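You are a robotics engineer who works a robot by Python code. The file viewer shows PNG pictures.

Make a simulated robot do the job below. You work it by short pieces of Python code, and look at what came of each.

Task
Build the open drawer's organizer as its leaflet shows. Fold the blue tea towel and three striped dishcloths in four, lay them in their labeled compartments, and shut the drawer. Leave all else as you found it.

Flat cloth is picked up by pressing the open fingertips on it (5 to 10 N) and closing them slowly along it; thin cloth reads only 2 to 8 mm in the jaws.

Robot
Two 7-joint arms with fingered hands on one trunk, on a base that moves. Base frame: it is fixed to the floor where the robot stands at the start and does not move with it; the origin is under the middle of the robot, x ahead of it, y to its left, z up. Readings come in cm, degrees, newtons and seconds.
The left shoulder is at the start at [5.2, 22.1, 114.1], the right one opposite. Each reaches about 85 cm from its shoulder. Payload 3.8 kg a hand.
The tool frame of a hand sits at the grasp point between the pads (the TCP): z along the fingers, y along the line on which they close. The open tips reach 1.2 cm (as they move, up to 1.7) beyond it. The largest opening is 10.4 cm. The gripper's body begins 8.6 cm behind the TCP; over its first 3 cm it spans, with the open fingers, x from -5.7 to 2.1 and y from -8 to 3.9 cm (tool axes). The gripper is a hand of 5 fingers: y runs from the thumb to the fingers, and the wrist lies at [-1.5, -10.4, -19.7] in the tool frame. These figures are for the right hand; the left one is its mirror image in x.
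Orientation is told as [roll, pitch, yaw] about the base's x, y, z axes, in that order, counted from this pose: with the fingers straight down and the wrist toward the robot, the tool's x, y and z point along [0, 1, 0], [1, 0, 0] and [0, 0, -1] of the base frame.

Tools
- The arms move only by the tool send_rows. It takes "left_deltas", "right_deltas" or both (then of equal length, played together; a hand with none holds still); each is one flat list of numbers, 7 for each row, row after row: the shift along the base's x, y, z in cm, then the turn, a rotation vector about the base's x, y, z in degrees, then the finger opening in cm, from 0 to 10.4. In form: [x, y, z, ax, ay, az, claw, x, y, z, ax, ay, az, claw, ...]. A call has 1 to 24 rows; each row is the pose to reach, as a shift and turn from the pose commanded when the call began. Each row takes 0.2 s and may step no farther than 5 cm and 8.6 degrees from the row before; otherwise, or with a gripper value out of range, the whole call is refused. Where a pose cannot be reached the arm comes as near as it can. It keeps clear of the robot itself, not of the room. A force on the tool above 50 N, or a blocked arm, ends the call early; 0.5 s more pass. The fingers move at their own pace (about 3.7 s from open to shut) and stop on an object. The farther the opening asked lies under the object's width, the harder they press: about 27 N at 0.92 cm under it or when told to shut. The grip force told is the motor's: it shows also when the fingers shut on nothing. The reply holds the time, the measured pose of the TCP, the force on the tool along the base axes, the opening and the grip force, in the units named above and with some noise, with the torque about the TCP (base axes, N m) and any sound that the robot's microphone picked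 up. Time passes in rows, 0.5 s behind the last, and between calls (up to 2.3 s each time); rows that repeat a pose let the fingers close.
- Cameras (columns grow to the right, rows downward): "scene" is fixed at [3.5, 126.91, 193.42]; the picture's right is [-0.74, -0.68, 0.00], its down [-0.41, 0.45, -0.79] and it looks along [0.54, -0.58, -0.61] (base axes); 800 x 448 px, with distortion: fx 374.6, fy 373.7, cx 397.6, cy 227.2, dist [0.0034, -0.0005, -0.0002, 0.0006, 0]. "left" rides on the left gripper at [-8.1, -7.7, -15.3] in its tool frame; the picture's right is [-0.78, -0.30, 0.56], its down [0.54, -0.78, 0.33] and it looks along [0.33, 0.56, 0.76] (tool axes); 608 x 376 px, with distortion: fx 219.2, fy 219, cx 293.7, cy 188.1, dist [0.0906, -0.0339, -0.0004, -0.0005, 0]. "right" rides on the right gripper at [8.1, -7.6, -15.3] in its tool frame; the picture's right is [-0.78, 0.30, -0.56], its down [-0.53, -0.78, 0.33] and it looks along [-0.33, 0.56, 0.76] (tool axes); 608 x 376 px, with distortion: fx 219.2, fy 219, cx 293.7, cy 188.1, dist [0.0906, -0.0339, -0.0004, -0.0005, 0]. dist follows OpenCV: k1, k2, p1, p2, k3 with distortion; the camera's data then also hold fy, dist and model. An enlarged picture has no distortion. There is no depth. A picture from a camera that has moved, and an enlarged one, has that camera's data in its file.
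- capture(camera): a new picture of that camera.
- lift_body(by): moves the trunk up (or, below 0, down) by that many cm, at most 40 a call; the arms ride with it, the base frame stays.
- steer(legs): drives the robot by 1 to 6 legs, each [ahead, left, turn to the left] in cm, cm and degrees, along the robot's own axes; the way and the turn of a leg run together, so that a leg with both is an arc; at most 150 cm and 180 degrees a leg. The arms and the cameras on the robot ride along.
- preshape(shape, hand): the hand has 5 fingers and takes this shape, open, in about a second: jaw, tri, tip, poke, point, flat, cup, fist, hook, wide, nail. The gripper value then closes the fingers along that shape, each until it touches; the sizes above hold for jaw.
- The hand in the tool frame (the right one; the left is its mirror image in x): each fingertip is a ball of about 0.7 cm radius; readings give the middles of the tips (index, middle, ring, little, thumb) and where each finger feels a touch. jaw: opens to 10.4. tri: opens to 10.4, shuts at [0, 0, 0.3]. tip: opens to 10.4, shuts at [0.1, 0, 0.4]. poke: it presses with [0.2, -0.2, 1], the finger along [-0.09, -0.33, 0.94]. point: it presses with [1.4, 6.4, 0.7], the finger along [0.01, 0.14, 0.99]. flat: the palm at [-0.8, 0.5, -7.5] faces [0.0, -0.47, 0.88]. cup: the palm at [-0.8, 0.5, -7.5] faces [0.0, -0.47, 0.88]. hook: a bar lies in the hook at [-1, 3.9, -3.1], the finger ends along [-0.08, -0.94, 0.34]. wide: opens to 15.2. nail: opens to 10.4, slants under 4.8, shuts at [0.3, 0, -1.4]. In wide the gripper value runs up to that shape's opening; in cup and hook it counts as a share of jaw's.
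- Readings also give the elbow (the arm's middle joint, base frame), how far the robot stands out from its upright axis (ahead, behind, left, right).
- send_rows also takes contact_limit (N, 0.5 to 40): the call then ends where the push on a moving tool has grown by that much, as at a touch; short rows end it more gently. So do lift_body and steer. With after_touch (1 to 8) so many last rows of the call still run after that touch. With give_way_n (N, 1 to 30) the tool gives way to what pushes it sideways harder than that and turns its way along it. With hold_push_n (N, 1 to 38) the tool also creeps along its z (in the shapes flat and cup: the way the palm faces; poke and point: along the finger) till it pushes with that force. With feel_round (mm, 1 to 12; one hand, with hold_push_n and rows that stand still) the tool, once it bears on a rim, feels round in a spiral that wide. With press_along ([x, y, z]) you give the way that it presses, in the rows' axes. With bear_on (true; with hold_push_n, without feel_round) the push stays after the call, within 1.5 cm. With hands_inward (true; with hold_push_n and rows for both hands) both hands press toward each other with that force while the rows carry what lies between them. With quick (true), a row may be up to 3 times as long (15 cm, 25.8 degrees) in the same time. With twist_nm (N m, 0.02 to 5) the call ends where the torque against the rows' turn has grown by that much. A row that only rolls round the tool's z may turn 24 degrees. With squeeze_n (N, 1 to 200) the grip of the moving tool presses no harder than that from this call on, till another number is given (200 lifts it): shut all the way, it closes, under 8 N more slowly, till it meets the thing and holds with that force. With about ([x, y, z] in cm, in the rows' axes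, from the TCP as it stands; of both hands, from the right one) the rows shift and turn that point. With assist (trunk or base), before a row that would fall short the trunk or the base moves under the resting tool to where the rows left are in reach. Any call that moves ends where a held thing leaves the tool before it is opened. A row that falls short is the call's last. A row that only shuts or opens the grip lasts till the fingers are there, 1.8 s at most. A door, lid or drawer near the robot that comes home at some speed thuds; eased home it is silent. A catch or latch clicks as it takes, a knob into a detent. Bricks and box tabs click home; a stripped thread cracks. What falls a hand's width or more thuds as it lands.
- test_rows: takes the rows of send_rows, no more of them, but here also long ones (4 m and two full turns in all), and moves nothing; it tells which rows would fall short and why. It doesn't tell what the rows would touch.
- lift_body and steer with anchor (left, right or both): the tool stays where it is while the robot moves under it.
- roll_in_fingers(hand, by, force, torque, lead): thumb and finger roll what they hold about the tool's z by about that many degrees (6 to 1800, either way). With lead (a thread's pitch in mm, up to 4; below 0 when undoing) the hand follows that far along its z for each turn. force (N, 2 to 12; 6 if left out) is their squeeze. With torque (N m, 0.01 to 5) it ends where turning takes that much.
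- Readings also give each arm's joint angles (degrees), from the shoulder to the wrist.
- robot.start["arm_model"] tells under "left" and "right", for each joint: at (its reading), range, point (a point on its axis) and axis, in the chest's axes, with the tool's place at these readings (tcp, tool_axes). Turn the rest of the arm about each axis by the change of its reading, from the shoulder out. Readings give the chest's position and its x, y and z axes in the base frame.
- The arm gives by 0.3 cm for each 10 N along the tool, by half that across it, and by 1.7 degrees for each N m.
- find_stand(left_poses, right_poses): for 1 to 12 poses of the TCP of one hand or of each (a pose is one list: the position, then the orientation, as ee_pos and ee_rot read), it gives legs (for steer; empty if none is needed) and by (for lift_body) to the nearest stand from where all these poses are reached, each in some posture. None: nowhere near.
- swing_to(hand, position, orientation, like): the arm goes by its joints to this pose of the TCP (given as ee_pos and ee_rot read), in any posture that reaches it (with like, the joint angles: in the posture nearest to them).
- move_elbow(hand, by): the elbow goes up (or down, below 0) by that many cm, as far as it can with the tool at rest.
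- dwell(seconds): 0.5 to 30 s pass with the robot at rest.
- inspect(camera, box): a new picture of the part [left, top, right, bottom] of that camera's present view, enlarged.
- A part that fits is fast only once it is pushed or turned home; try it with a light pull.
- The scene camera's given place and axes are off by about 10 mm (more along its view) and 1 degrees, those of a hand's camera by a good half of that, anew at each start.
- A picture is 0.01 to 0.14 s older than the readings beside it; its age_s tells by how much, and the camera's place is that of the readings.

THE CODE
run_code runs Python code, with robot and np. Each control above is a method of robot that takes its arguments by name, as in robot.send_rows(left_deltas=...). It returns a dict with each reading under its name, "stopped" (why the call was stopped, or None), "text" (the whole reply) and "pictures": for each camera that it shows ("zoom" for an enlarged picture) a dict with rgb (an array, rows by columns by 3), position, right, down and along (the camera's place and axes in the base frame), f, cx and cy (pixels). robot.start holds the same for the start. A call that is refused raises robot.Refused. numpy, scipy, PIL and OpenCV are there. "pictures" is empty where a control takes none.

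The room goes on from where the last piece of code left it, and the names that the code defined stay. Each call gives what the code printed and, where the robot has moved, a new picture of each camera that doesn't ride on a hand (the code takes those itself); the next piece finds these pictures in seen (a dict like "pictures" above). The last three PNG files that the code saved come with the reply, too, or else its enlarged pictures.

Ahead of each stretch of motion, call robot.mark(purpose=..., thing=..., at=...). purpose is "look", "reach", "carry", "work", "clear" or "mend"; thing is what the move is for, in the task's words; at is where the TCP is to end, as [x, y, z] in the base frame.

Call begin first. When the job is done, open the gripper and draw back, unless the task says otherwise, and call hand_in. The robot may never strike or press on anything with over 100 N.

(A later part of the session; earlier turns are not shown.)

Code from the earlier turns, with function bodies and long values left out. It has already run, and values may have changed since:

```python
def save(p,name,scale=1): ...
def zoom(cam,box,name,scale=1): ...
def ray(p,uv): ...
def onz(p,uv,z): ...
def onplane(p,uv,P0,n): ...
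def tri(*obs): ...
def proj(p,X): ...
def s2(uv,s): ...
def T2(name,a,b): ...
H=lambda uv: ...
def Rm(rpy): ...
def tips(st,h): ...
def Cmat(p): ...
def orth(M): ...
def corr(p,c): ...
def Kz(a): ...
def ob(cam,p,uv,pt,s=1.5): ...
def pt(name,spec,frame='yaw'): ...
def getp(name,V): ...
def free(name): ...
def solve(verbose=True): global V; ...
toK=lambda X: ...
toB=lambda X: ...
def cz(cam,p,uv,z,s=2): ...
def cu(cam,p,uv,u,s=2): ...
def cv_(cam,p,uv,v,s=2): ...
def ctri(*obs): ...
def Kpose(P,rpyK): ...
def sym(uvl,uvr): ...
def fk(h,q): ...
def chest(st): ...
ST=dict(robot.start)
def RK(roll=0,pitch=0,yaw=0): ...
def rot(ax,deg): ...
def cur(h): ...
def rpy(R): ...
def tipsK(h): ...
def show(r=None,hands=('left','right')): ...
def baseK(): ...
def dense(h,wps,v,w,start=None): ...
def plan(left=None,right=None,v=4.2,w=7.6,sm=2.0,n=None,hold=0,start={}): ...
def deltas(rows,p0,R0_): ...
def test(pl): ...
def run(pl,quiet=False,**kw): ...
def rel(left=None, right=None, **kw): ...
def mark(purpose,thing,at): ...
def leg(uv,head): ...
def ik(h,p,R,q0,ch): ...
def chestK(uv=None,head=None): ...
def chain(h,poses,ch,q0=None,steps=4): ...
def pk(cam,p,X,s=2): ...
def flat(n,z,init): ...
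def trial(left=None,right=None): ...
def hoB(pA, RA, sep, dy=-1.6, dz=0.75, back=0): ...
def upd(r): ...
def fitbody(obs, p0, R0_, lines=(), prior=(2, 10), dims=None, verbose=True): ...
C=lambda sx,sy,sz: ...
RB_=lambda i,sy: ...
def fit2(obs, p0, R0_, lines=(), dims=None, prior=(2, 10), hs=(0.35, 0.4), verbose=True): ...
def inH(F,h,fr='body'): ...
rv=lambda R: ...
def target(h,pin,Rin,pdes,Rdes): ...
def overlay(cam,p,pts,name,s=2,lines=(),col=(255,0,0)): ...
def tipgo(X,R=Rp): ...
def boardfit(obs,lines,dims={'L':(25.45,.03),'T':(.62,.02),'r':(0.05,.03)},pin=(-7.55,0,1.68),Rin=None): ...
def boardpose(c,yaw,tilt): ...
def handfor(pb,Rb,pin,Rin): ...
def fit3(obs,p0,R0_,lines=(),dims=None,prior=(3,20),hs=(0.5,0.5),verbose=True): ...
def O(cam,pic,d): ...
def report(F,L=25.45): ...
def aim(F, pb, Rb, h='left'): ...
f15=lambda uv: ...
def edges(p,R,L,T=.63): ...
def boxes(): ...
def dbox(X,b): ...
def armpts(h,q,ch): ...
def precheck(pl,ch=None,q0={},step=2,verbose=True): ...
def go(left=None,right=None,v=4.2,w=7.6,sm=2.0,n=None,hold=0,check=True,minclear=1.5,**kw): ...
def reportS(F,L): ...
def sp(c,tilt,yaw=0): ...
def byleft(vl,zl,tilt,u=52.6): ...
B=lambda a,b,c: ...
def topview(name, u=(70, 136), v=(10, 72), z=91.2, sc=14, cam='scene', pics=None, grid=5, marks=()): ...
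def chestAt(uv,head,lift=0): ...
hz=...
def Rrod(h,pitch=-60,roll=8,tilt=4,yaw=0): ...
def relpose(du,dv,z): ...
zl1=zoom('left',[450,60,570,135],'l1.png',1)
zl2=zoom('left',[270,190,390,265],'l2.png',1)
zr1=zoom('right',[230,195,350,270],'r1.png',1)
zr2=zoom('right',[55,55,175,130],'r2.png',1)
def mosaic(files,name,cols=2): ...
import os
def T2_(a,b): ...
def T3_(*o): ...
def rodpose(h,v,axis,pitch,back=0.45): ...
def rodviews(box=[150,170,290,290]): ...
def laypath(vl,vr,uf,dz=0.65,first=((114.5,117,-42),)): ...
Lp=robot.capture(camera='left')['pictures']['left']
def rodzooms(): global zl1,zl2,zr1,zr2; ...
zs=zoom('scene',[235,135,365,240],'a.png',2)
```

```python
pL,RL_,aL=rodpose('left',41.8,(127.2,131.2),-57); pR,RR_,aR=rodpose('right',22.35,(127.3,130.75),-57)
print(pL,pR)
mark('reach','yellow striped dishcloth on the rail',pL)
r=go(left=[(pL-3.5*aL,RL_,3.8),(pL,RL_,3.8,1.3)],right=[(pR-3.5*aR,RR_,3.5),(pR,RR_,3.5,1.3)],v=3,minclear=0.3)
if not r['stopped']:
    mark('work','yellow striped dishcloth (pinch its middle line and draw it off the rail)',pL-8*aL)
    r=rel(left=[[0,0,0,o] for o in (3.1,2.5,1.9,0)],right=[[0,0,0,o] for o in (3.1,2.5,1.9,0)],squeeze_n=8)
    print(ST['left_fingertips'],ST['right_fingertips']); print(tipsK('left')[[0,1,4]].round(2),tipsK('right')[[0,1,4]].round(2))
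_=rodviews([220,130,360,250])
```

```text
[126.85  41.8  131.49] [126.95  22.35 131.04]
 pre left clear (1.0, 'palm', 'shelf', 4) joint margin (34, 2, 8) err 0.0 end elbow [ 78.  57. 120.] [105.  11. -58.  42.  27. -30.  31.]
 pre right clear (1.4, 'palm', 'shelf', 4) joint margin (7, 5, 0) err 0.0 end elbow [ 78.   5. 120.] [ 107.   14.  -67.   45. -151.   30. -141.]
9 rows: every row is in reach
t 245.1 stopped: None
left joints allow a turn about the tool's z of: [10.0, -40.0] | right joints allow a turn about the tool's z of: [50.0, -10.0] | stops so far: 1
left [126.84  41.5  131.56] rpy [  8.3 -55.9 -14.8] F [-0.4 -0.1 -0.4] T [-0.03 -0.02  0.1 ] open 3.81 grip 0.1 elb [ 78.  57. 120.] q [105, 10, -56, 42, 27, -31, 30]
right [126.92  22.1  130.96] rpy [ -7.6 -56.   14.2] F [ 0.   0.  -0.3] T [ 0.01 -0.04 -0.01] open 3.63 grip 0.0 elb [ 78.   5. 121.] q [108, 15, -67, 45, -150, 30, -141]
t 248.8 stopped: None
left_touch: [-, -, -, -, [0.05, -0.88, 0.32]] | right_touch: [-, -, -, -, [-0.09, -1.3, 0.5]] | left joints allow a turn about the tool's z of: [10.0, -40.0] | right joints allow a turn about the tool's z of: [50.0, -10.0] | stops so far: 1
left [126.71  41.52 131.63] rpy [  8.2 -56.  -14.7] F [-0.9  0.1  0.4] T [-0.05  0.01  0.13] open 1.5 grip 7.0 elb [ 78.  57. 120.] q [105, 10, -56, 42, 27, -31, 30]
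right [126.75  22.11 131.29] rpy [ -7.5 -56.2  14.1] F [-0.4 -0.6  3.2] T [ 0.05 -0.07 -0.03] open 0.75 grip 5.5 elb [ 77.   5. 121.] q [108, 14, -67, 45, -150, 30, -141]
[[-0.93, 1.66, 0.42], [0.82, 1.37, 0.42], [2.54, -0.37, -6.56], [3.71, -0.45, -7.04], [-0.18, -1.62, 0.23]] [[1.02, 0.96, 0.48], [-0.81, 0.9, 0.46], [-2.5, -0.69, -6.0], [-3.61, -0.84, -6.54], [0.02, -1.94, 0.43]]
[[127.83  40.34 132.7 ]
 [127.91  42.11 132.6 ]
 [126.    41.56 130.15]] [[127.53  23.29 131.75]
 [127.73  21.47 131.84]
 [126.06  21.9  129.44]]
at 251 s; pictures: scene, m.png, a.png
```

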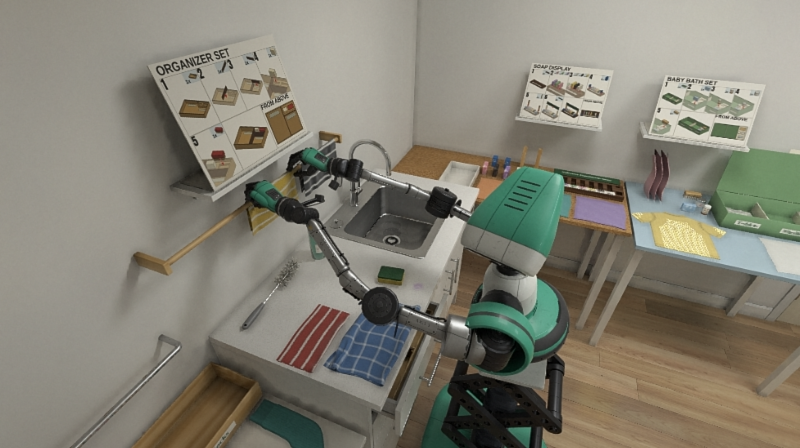

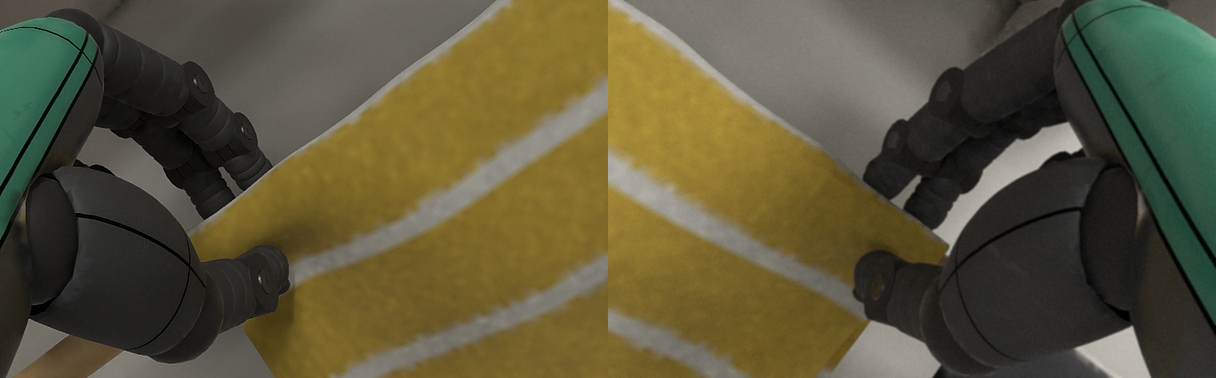

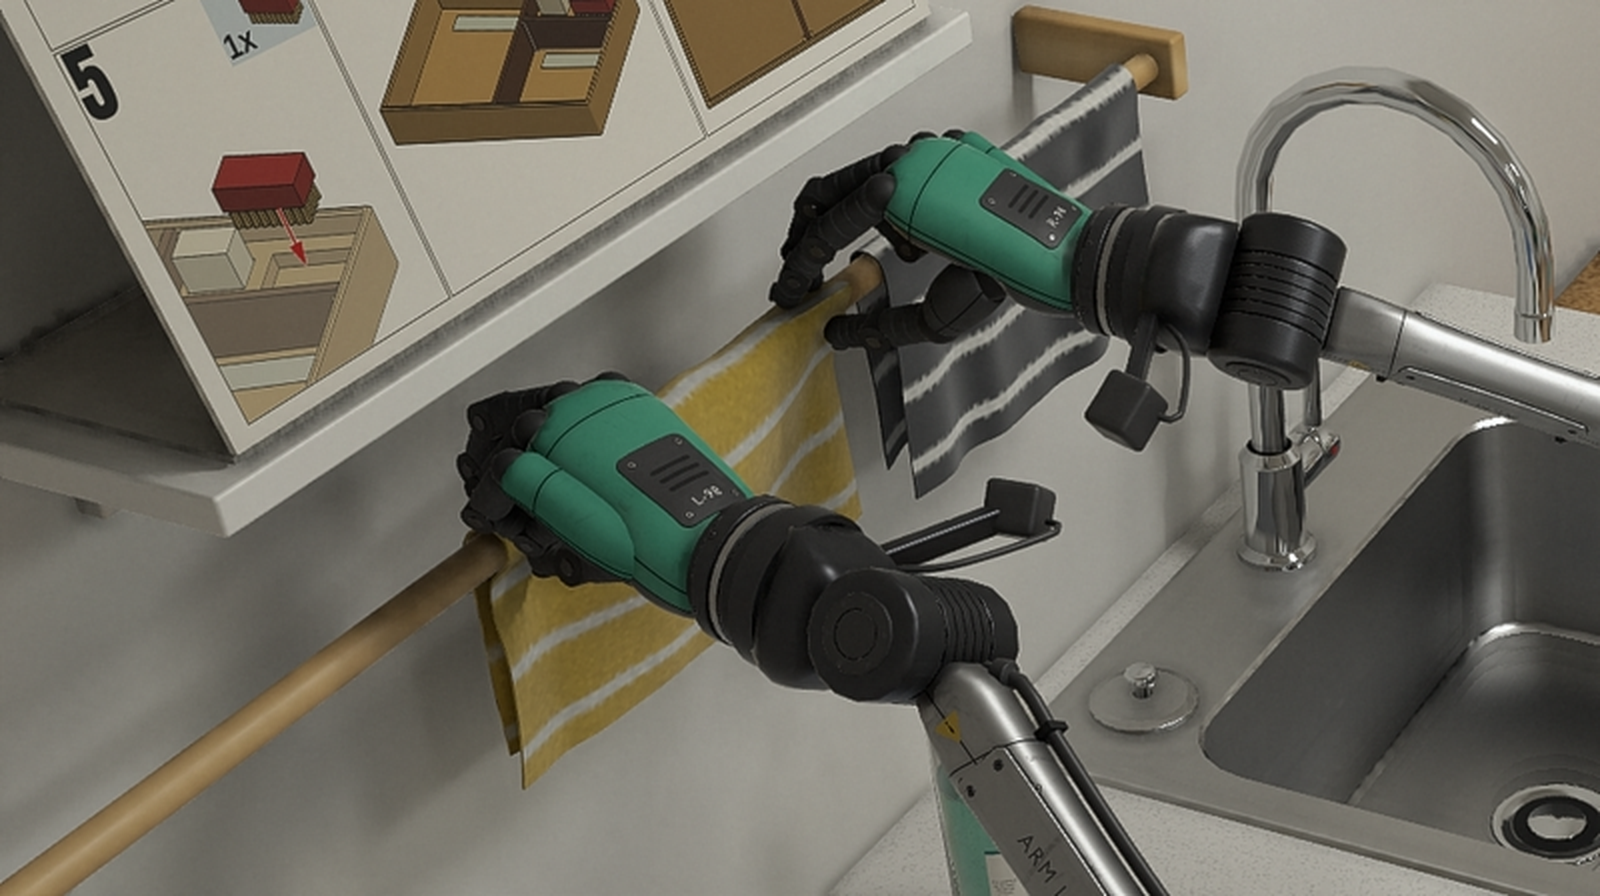

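```python
r=rel(left=[list(-aL*0.18*(i+1))+[0] for i in range(11)],right=[list(-aR*0.18*(i+1))+[0] for i in range(11)],squeeze_n=10)
print(ST['left_fingertips'],ST['right_fingertips']); print(tipsK('left')[[0,1,4]].round(2),tipsK('right')[[0,1,4]].round(2))
_=rodviews([220,130,360,250])
```

```text
t 254.7 stopped: None
left joints allow a turn about the tool's z of: [10.0, -50.0] | right joints allow a turn about the tool's z of: [60.0, -10.0] | stops so far: 1
left [125.18  41.52 132.63] rpy [  8.3 -55.9 -14.8] F [ 0.2 -0.1  0.2] T [-0.03  0.    0.07] open 0.84 grip 10.0 elb [ 77.  59. 119.] q [105, 14, -57, 50, 26, -35, 33]
right [125.23  22.07 132.07] rpy [ -7.6 -56.1  14.1] F [ 0.1  0.1 -0.5] T [ 0.01 -0.08  0.  ] open 0.0 grip 10.0 elb [ 77.   4. 120.] q [108, 18, -67, 52, -151, 34, -139]
[[-0.81, 0.84, 0.37], [0.88, 0.72, 0.34], [2.44, -0.45, -6.48], [3.68, -0.58, -7.11], [-0.15, -0.59, 0.17]] [[0.9, 0.28, 0.41], [-0.89, 0.26, 0.39], [-2.49, -0.39, -6.5], [-3.72, -0.64, -7.21], [-0.08, -1.14, 0.21]]
[[125.83  40.57 133.05]
 [125.97  42.26 133.11]
 [124.98  41.44 132.03]] [[125.6   23.03 132.01]
 [125.81  21.26 132.14]
 [124.79  21.85 131.01]]
at 256 s; pictures: scene, m.png, a.png
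```

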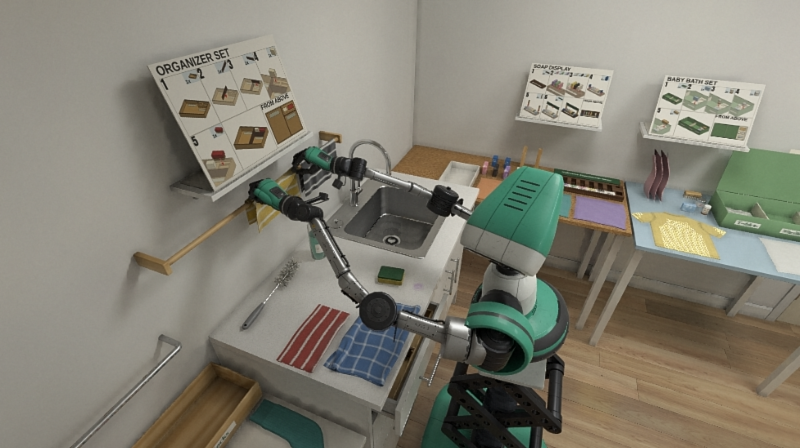

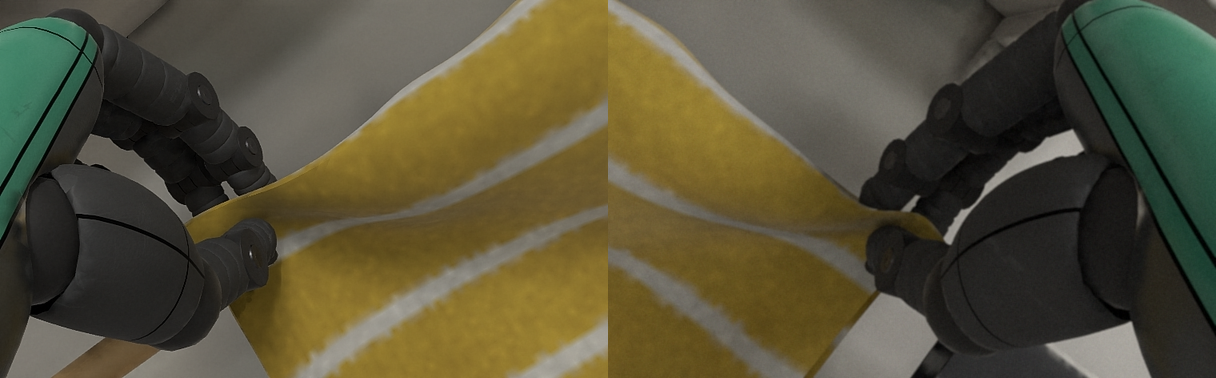

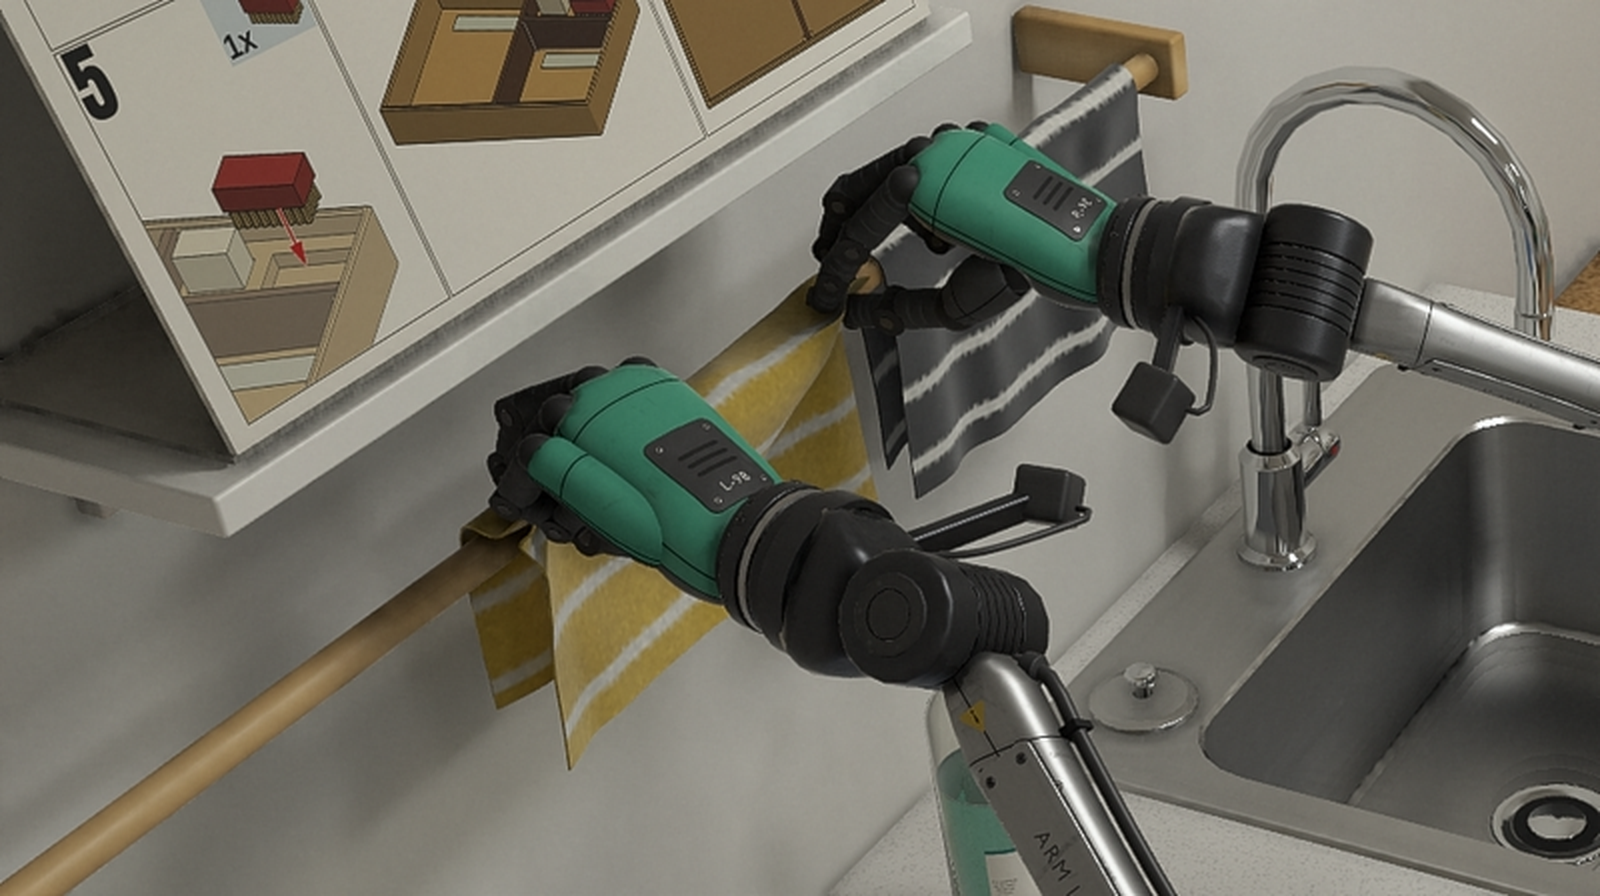

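```python
mark('carry','yellow striped dishcloth (off the rail, lay it on the counter folded in half)',(100.6,37.4,93.4))
def offlay(vl0,vr0,vl,vr,ue,pitch0=-57,dz=0.65):
    P_=[(122.5,133.3,pitch0,0,1.0),(116,134,-54,.1,1.9),(111,131,-48,.3,2.1),(113,117,-40,.8,3.0),(ue+14.2,106.6,-33,1,2.6),(ue+11.5,103.2,-29,1,1.8),(ue,93.5,-10,1,1.7)]
    return ([((u,vl0+(vl-vl0)*f,z),Rrod('left',p_),0,s_) for u,z,p_,f,s_ in P_],[((u,vr0+(vr-vr0)*f,z-dz),Rrod('right',p_),0,s_) for u,z,p_,f,s_ in P_])
wl,wr=offlay(41.55,22.05,37.4,17.75,100.6)
pl=plan(left=wl,right=wr,sm=2.5); c,_=precheck(pl); ok=test(pl)
if ok and c>0.3:
    half={h:rows[:14] for h,rows in pl.items()}
    r=run(pl,squeeze_n=12)
    Lp=robot.capture(camera='left')['pictures']['left']; Rp=robot.capture(camera='right')['pictures']['right']
    save(Lp,'l.png',2); save(Rp,'r.png',2)
    za=zoom('scene',[270,220,420,350],'a.png',2)
```

```text
pre left clear (0.7, 'palm', 'shelf', 0) joint margin (34, 4, 31) err 0.0 end elbow [ 71.  70. 104.] [ 71.  37. -65. 110.  34. -75.  58.]
 pre right clear (1.2, 'palm', 'shelf', 0) joint margin (11, 5, 2) err 0.0 end elbow [ 67. -13. 109.] [  79.   55.  -75.  114. -137.   62. -122.]
32 rows: every row is in reach
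t 263.9 stopped: None
left joints allow a turn about the tool's z of: [200.0, -130.0] | right joints allow a turn about the tool's z of: [310.0, -30.0] | stops so far: 1
left [100.59  37.43  93.47] rpy [-2.6 -9.9 -7.9] F [0.1 0.2 0.2] T [-0.02  0.03 -0.01] open 0.42 grip 12.6 elb [ 71.  70. 104.] q [70, 37, -64, 110, 34, -76, 58]
right [100.7   17.77  92.89] rpy [  2.5 -10.    8. ] F [0.2 0.2 0.2] T [ 0.02 -0.04 -0.01] open 0.0 grip 12.3 elb [ 67. -12. 109.] q [78, 55, -74, 114, -138, 63, -122]
at 264 s; pictures: scene, l.png, r.png, a.png
```

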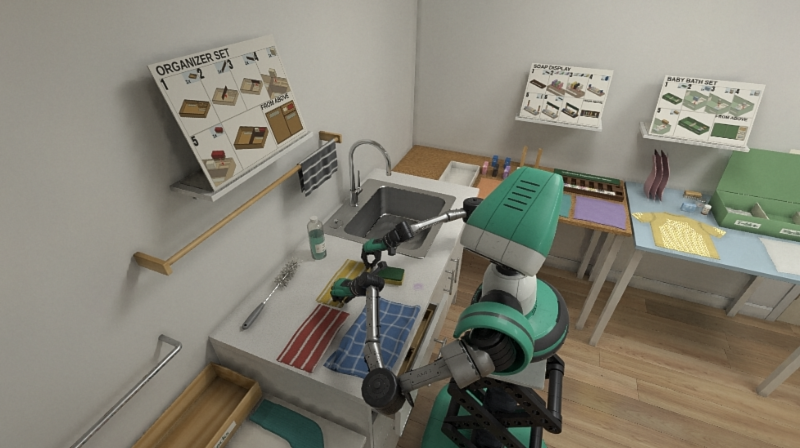

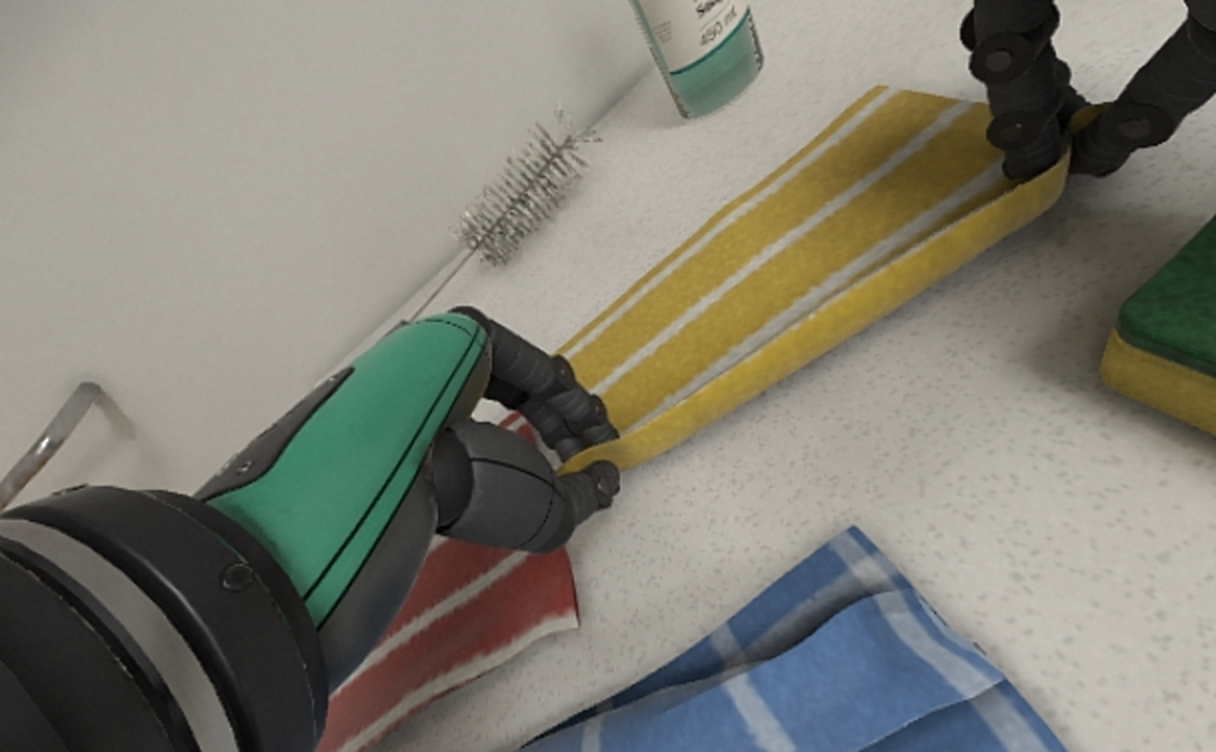

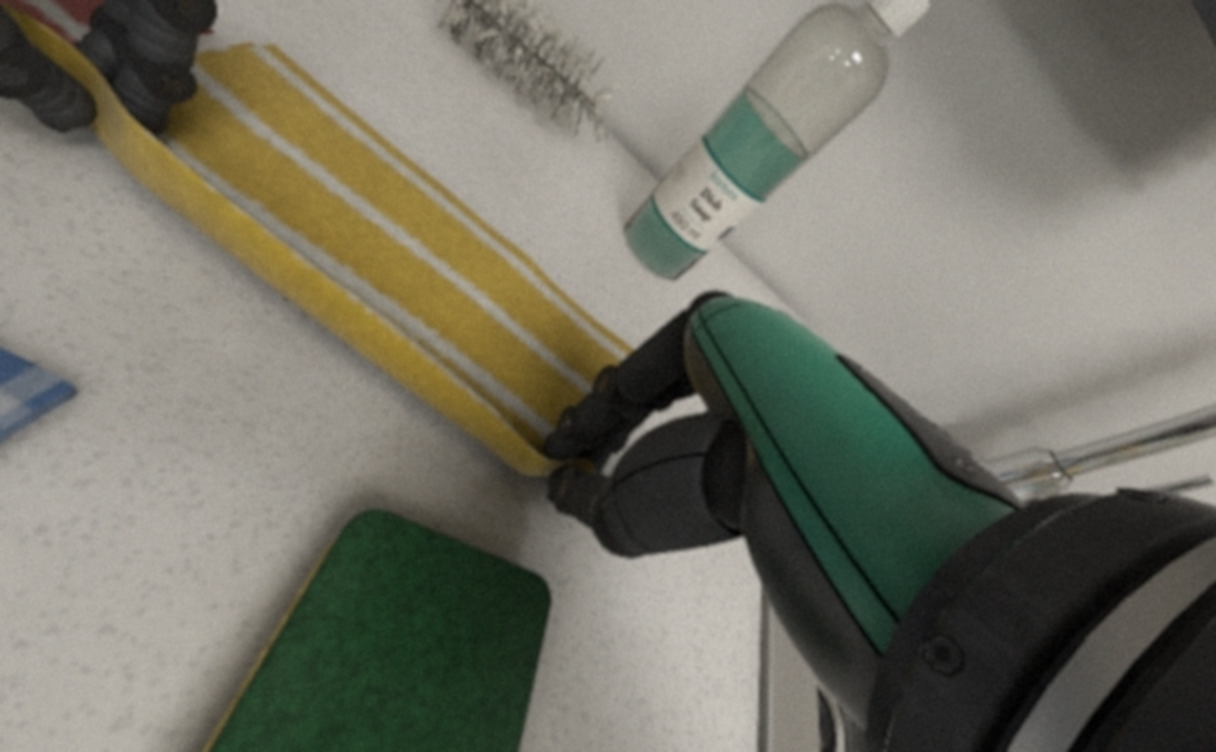

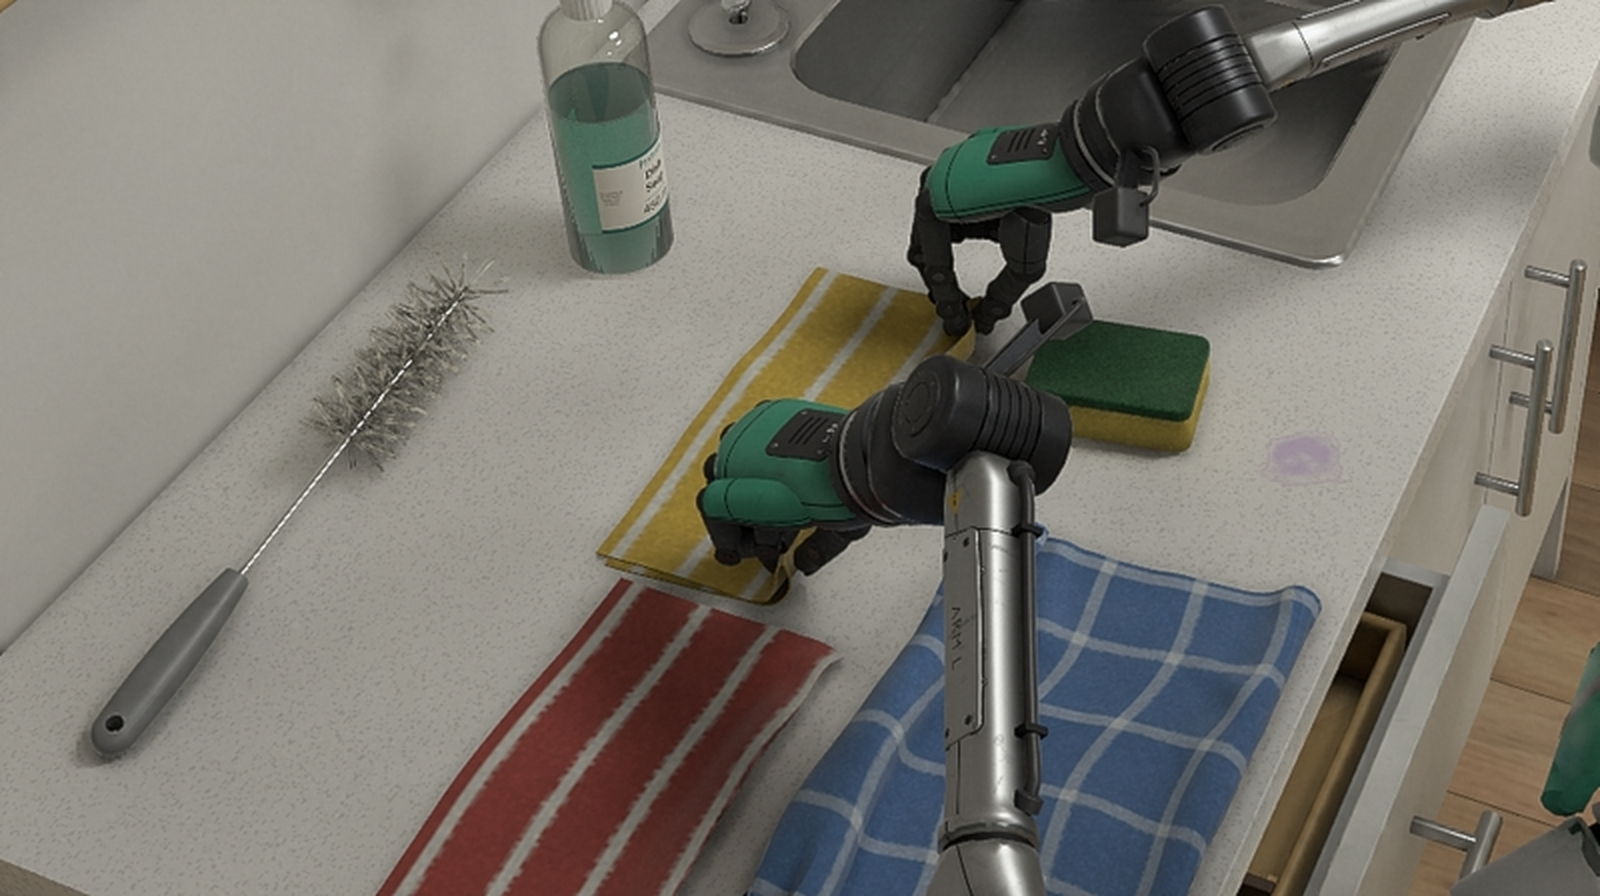

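```python
mark('clear','yellow striped dishcloth',(98.5,37.4,98))
rows_=[[0,0,0,1.4],[0,0,0.1,2.0],[0,0,0.3,2.4],[-0.6,0,0.7,2.4],[-1.3,0,1.4,2.4],[-1.9,0,2.6,2.4],[-2.2,0,4.5,2.4]]
r=rel(left=rows_,right=rows_)
hz('left','l.png',[220,30,608,300]); _=hz('right','r.png',[0,10,390,300])
za=zoom('scene',[270,220,420,350],'a.png',2)
```

```text
t 266.6 stopped: None
left joints allow a turn about the tool's z of: [210.0, -120.0] | right joints allow a turn about the tool's z of: [310.0, -30.0] | stops so far: 1
left [98.37 37.41 98.02] rpy [ -2.5 -10.   -7.9] F [ 0.4  0.4 -0.1] T [-0.05  0.03 -0.03] open 2.19 grip 0.1 elb [ 72.  70. 106.] q [74, 38, -62, 115, 38, -82, 59]
right [98.43 17.75 97.4 ] rpy [  2.4 -10.    8. ] F [ 0.1  0.2 -0.4] T [-0.03 -0.03 -0.01] open 2.4 grip 0.1 elb [ 67. -13. 110.] q [82, 58, -71, 120, -132, 69, -122]
at 267 s; pictures: scene, l.png, r.png, a.png
```

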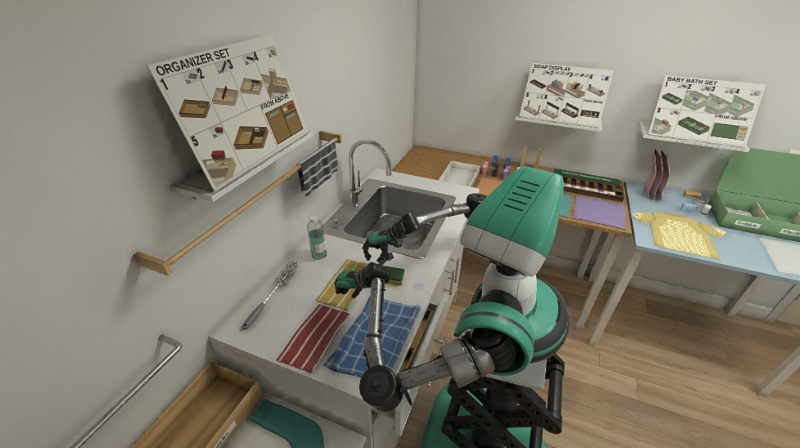

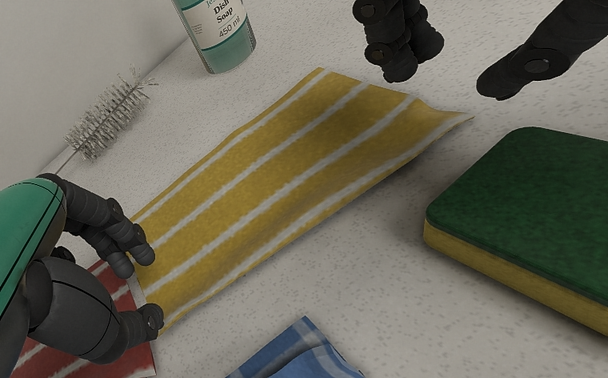

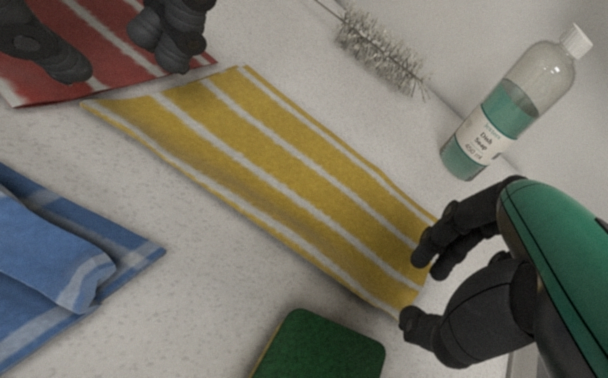

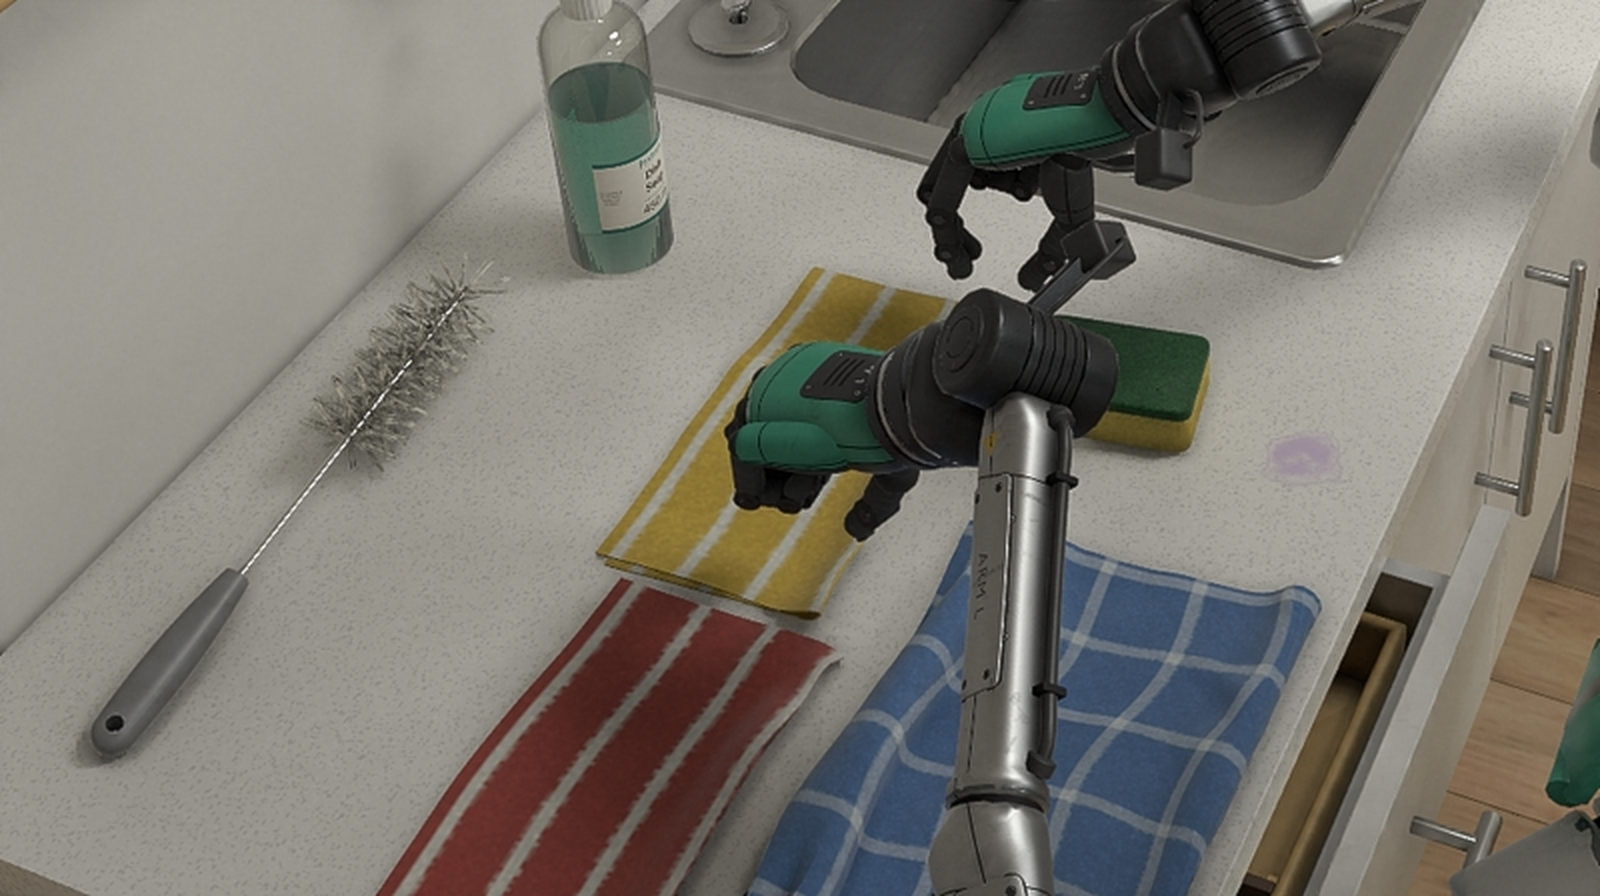

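```python
zb=zoom('scene',[400,250,620,448],'a.png',2)
b_,hd=baseK(); print(b_,hd,ST['stands out'])
ln_=[]
for z_,rr in((88,15),(80,15)):
    a_=np.radians(np.arange(0,361,15)); C_=np.stack([b_[0]+rr*np.cos(a_),b_[1]+rr*np.sin(a_),np.full_like(a_,z_)],1)
    ln_+=list(zip(C_[:-1],C_[1:]))
overlay('scene',zb,np.array([[b_[0],b_[1],z_] for z_ in (30,50,70,80,90,100)]),'b.png',2,lines=ln_)
```

```text
[43.47 32.21] 0.10000000000000142 [60.0, 37.0, 45.0, 52.0]
at 267 s; pictures: a.png, b.png
```

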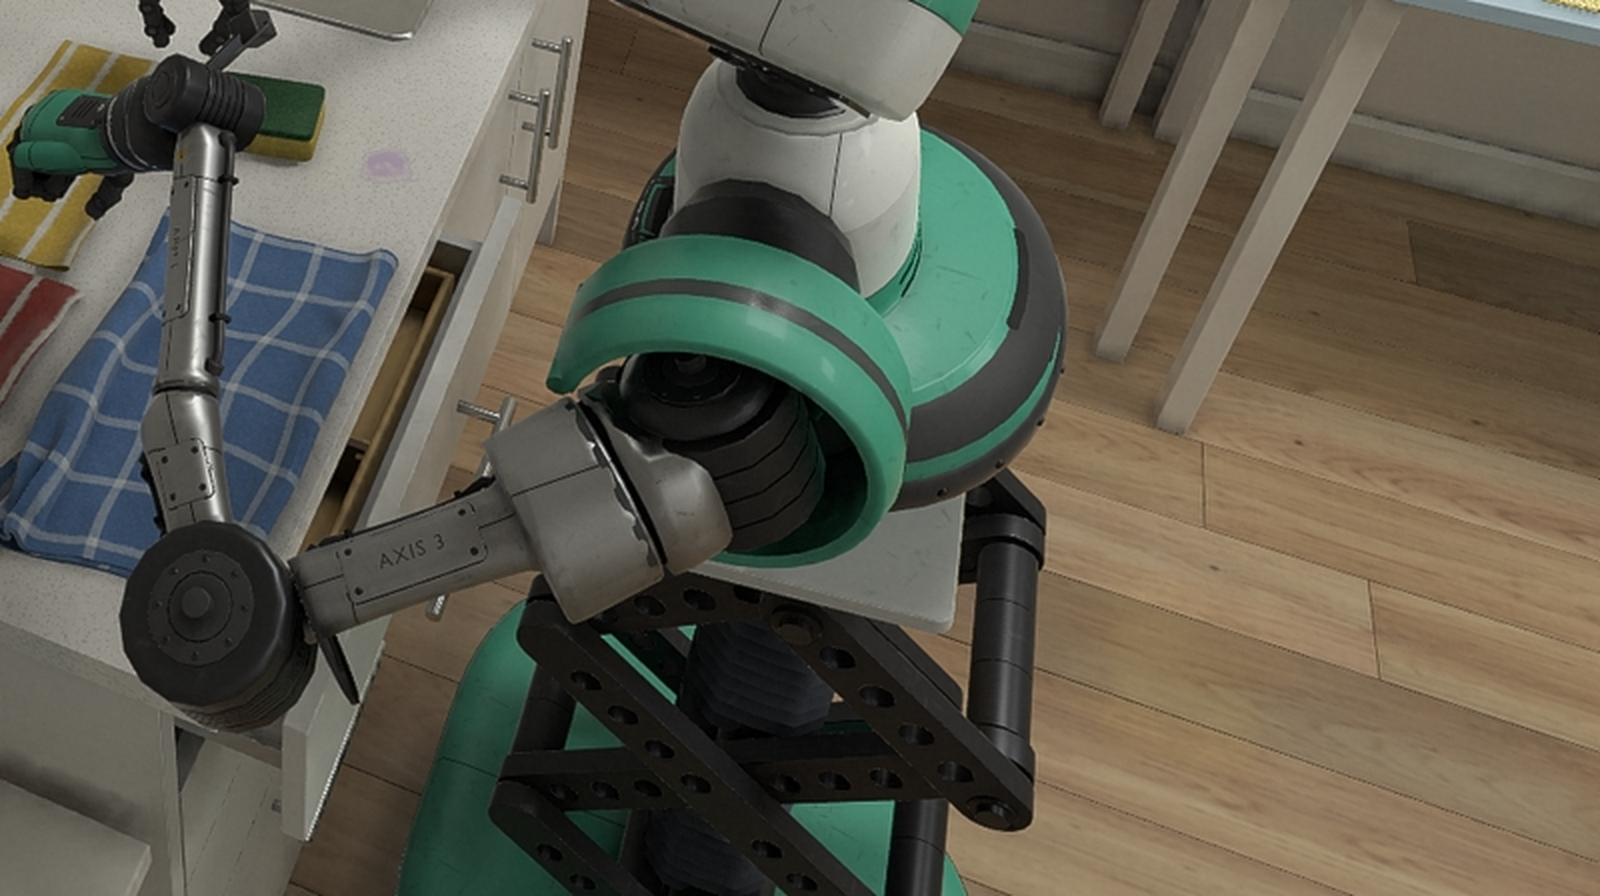

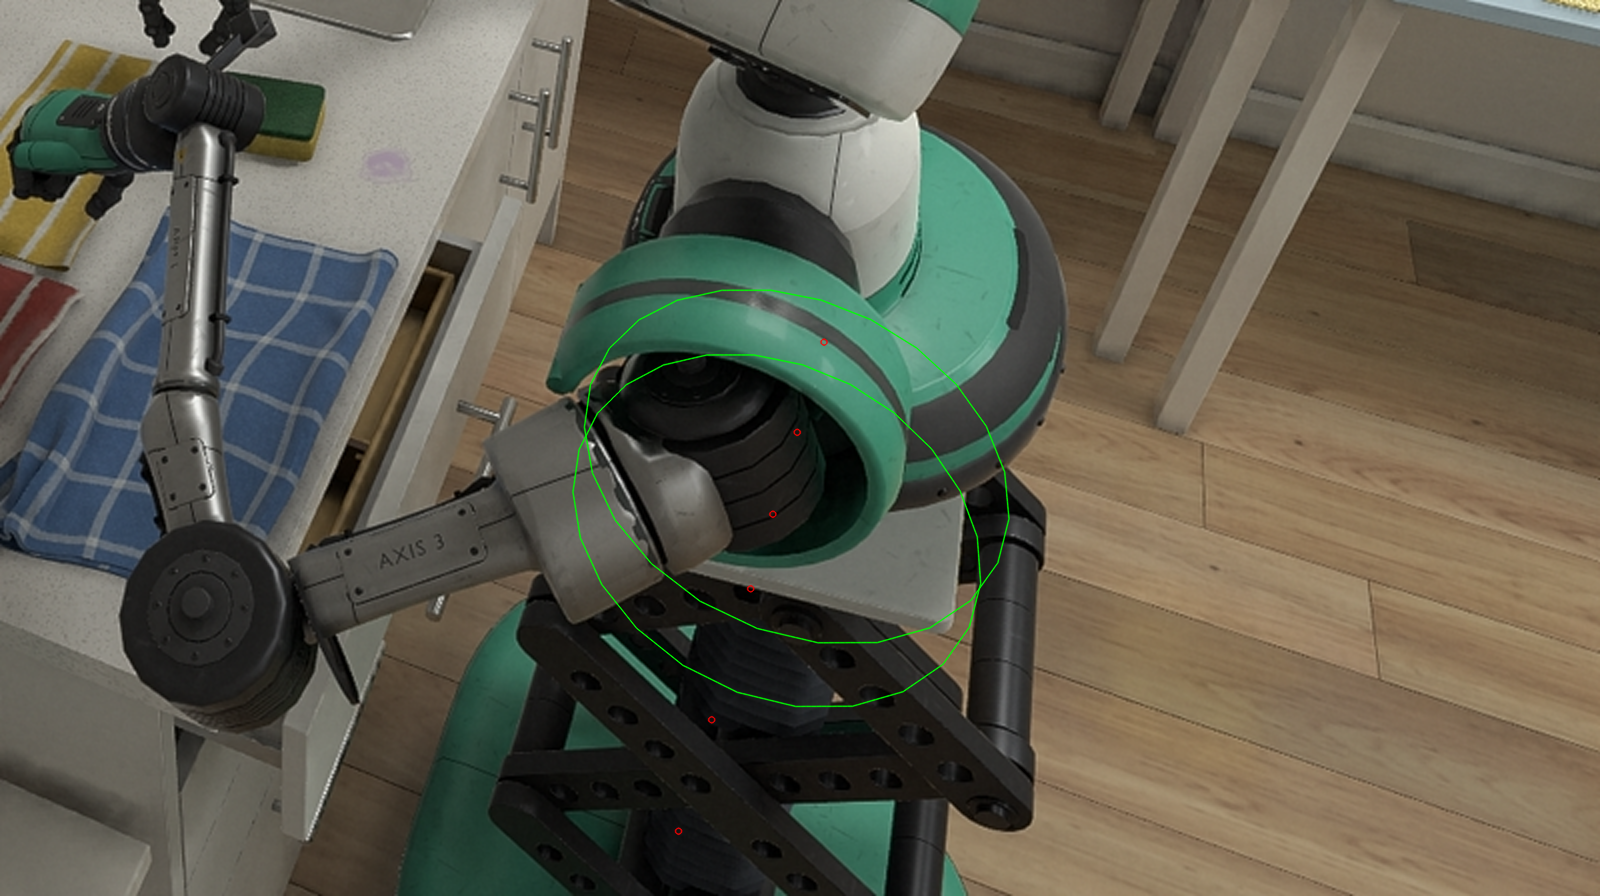

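```python
for bs,hd_ in(((45,-4.5),0),((45,-4.5),-6)):
    ch=chestAt(bs,hd_,0); print(bs,hd_)
    q=np.array(ST['left_joint angles'],float)
    q=chain('left',[((85,25,106),RK(0,-10,0)),((62,42,98),RK(0,-30,0)),((64.4,42,80),RK(0,-35,0)),((45,42,80),RK(0,-33,0)),((26.3,42,80),RK(0,-30,0)),((26,42,96),RK(0,-15,15)),((60,48,104),RK(0,0,50)),((103,53.5,100),RK(0,0,90)),((103,53.5,92.4),RK(0,0,90)),((103,53.5,108),RK(0,0,90)),
        ((75,45,108),RK(0,0,50)),((50,31,93),RK(0,0,0)),((39,31,80),RK(0,-10,0)),((45,31,100),RK(0,0,20)),((104.5,27.5,92.4),RK(0,0,90))],ch,q0=q)
```

```text
(45, -4.5) 0
left [ 85  25 106] [ 80. 105. -50. 144.  78. -65.  48.] err 0.18 elbow [ 46.  46. 118.]
left [62 42 98] [ 168.  147.  -85.  127.   94. -115.  -19.] err 10.35 elbow [42. 36. 93.]
left [64.4 42.  80. ] [  98.  147. -130.  118.  164.  -28. -108.] err 9.37 elbow [ 27.  35. 113.]
left [45 42 80] [  97.  147. -136.   82.  164.  -78. -120.] err 11.7 elbow [ 27.  35. 113.]
left [26.3 42.  80. ] [ 117.  147. -147.   20.  164. -115. -136.] err 12.0 elbow [ 29.  35. 104.]
left [26 42 96] [  92.  147. -130.   32.  164. -115. -111.] err 15.7 elbow [ 27.  35. 115.]
left [ 60  48 104] [ 148.  147.  -79.  142.   67. -115.   25.] err 18.42 elbow [35. 36. 97.]
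left [103.   53.5 100. ] [ 117.   55. -113.   56.   66.  -90.   90.] err 0.0 elbow [ 69.  40. 119.]
left [103.   53.5  92.4] [ 110.   55. -114.   57.   66.  -83.   95.] err 0.0 elbow [ 69.  40. 117.]
left [103.   53.5 108. ] [ 124.   51. -112.   49.   66.  -95.   82.] err 0.0 elbow [ 69.  38. 122.]
left [ 75  45 108] [ 142.  117.  -94.  134.   65. -111.   53.] err 0.0 elbow [ 43.  45. 107.]
left [50 31 93] [ 133.  147.  -87.  144.  103. -115.   -1.] err 14.62 elbow [ 31.  36. 101.]
left [39 31 80] [  59.  147. -139.  128.  164.  -27. -117.] err 12.8 elbow [ 31.  35. 127.]
left [ 45  31 100] [  28.  147. -102.  144.  164.  -14.  -66.] err 21.89 elbow [ 42.  36. 135.]
left [104.5  27.5  92.4] [ 101.   39.  -97.   75.   62. -107.  122.] err 11.48 elbow [ 75.  34. 115.]
(45, -4.5) -6
left [ 85  25 106] [ 90. 114. -58. 144.  84. -66.  42.] err 1.28 elbow [ 46.  45. 117.]
left [62 42 98] [ 163.  147.  -76.  123.   96. -115.  -21.] err 11.67 elbow [44. 36. 94.]
left [64.4 42.  80. ] [  93.  147. -128.  113.  164.  -32. -104.] err 16.62 elbow [ 31.  37. 114.]
left [45 42 80] [ 126.  147. -141.   29.  164. -115. -128.] err 13.46 elbow [ 35.  36. 101.]
left [26.3 42.  80. ] [ 124.  147. -147.    2.  161. -115. -136.] err 12.71 elbow [ 34.  36. 102.]
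left [26 42 96] [  97.  147. -134.   15.  164. -115. -112.] err 16.46 elbow [ 31.  37. 112.]
left [ 60  48 104] [ 138.  147.  -71.  137.   71. -115.   26.] err 19.74 elbow [ 36.  37. 100.]
left [103.   53.5 100. ] [ 117.   67. -107.   64.   59.  -93.   90.] err 0.0 elbow [ 69.  41. 118.]
left [103.   53.5  92.4] [ 109.   68. -109.   65.   61.  -86.   96.] err 0.0 elbow [ 69.  41. 116.]
left [103.   53.5 108. ] [ 124.   63. -105.   58.   58. -100.   82.] err 0.0 elbow [ 70.  40. 120.]
left [ 75  45 108] [ 139.  125.  -85.  136.   65. -113.   49.] err 0.0 elbow [ 44.  43. 105.]
left [50 31 93] [ 128.  147.  -83.  144.  103. -115.    3.] err 17.05 elbow [ 34.  37. 103.]
left [39 31 80] [  58.  147. -142.  127.  164.  -25. -115.] err 14.31 elbow [ 35.  36. 128.]
left [ 45  31 100] [  23.  147. -108.  144.  164.  -10.  -64.] err 22.78 elbow [ 48.  36. 136.]
left [104.5  27.5  92.4] [  98.   50.  -93.   83.   60. -109.  124.] err 11.89 elbow [ 76.  35. 114.]
at 267 s; pictures: none, as the robot has not moved
```

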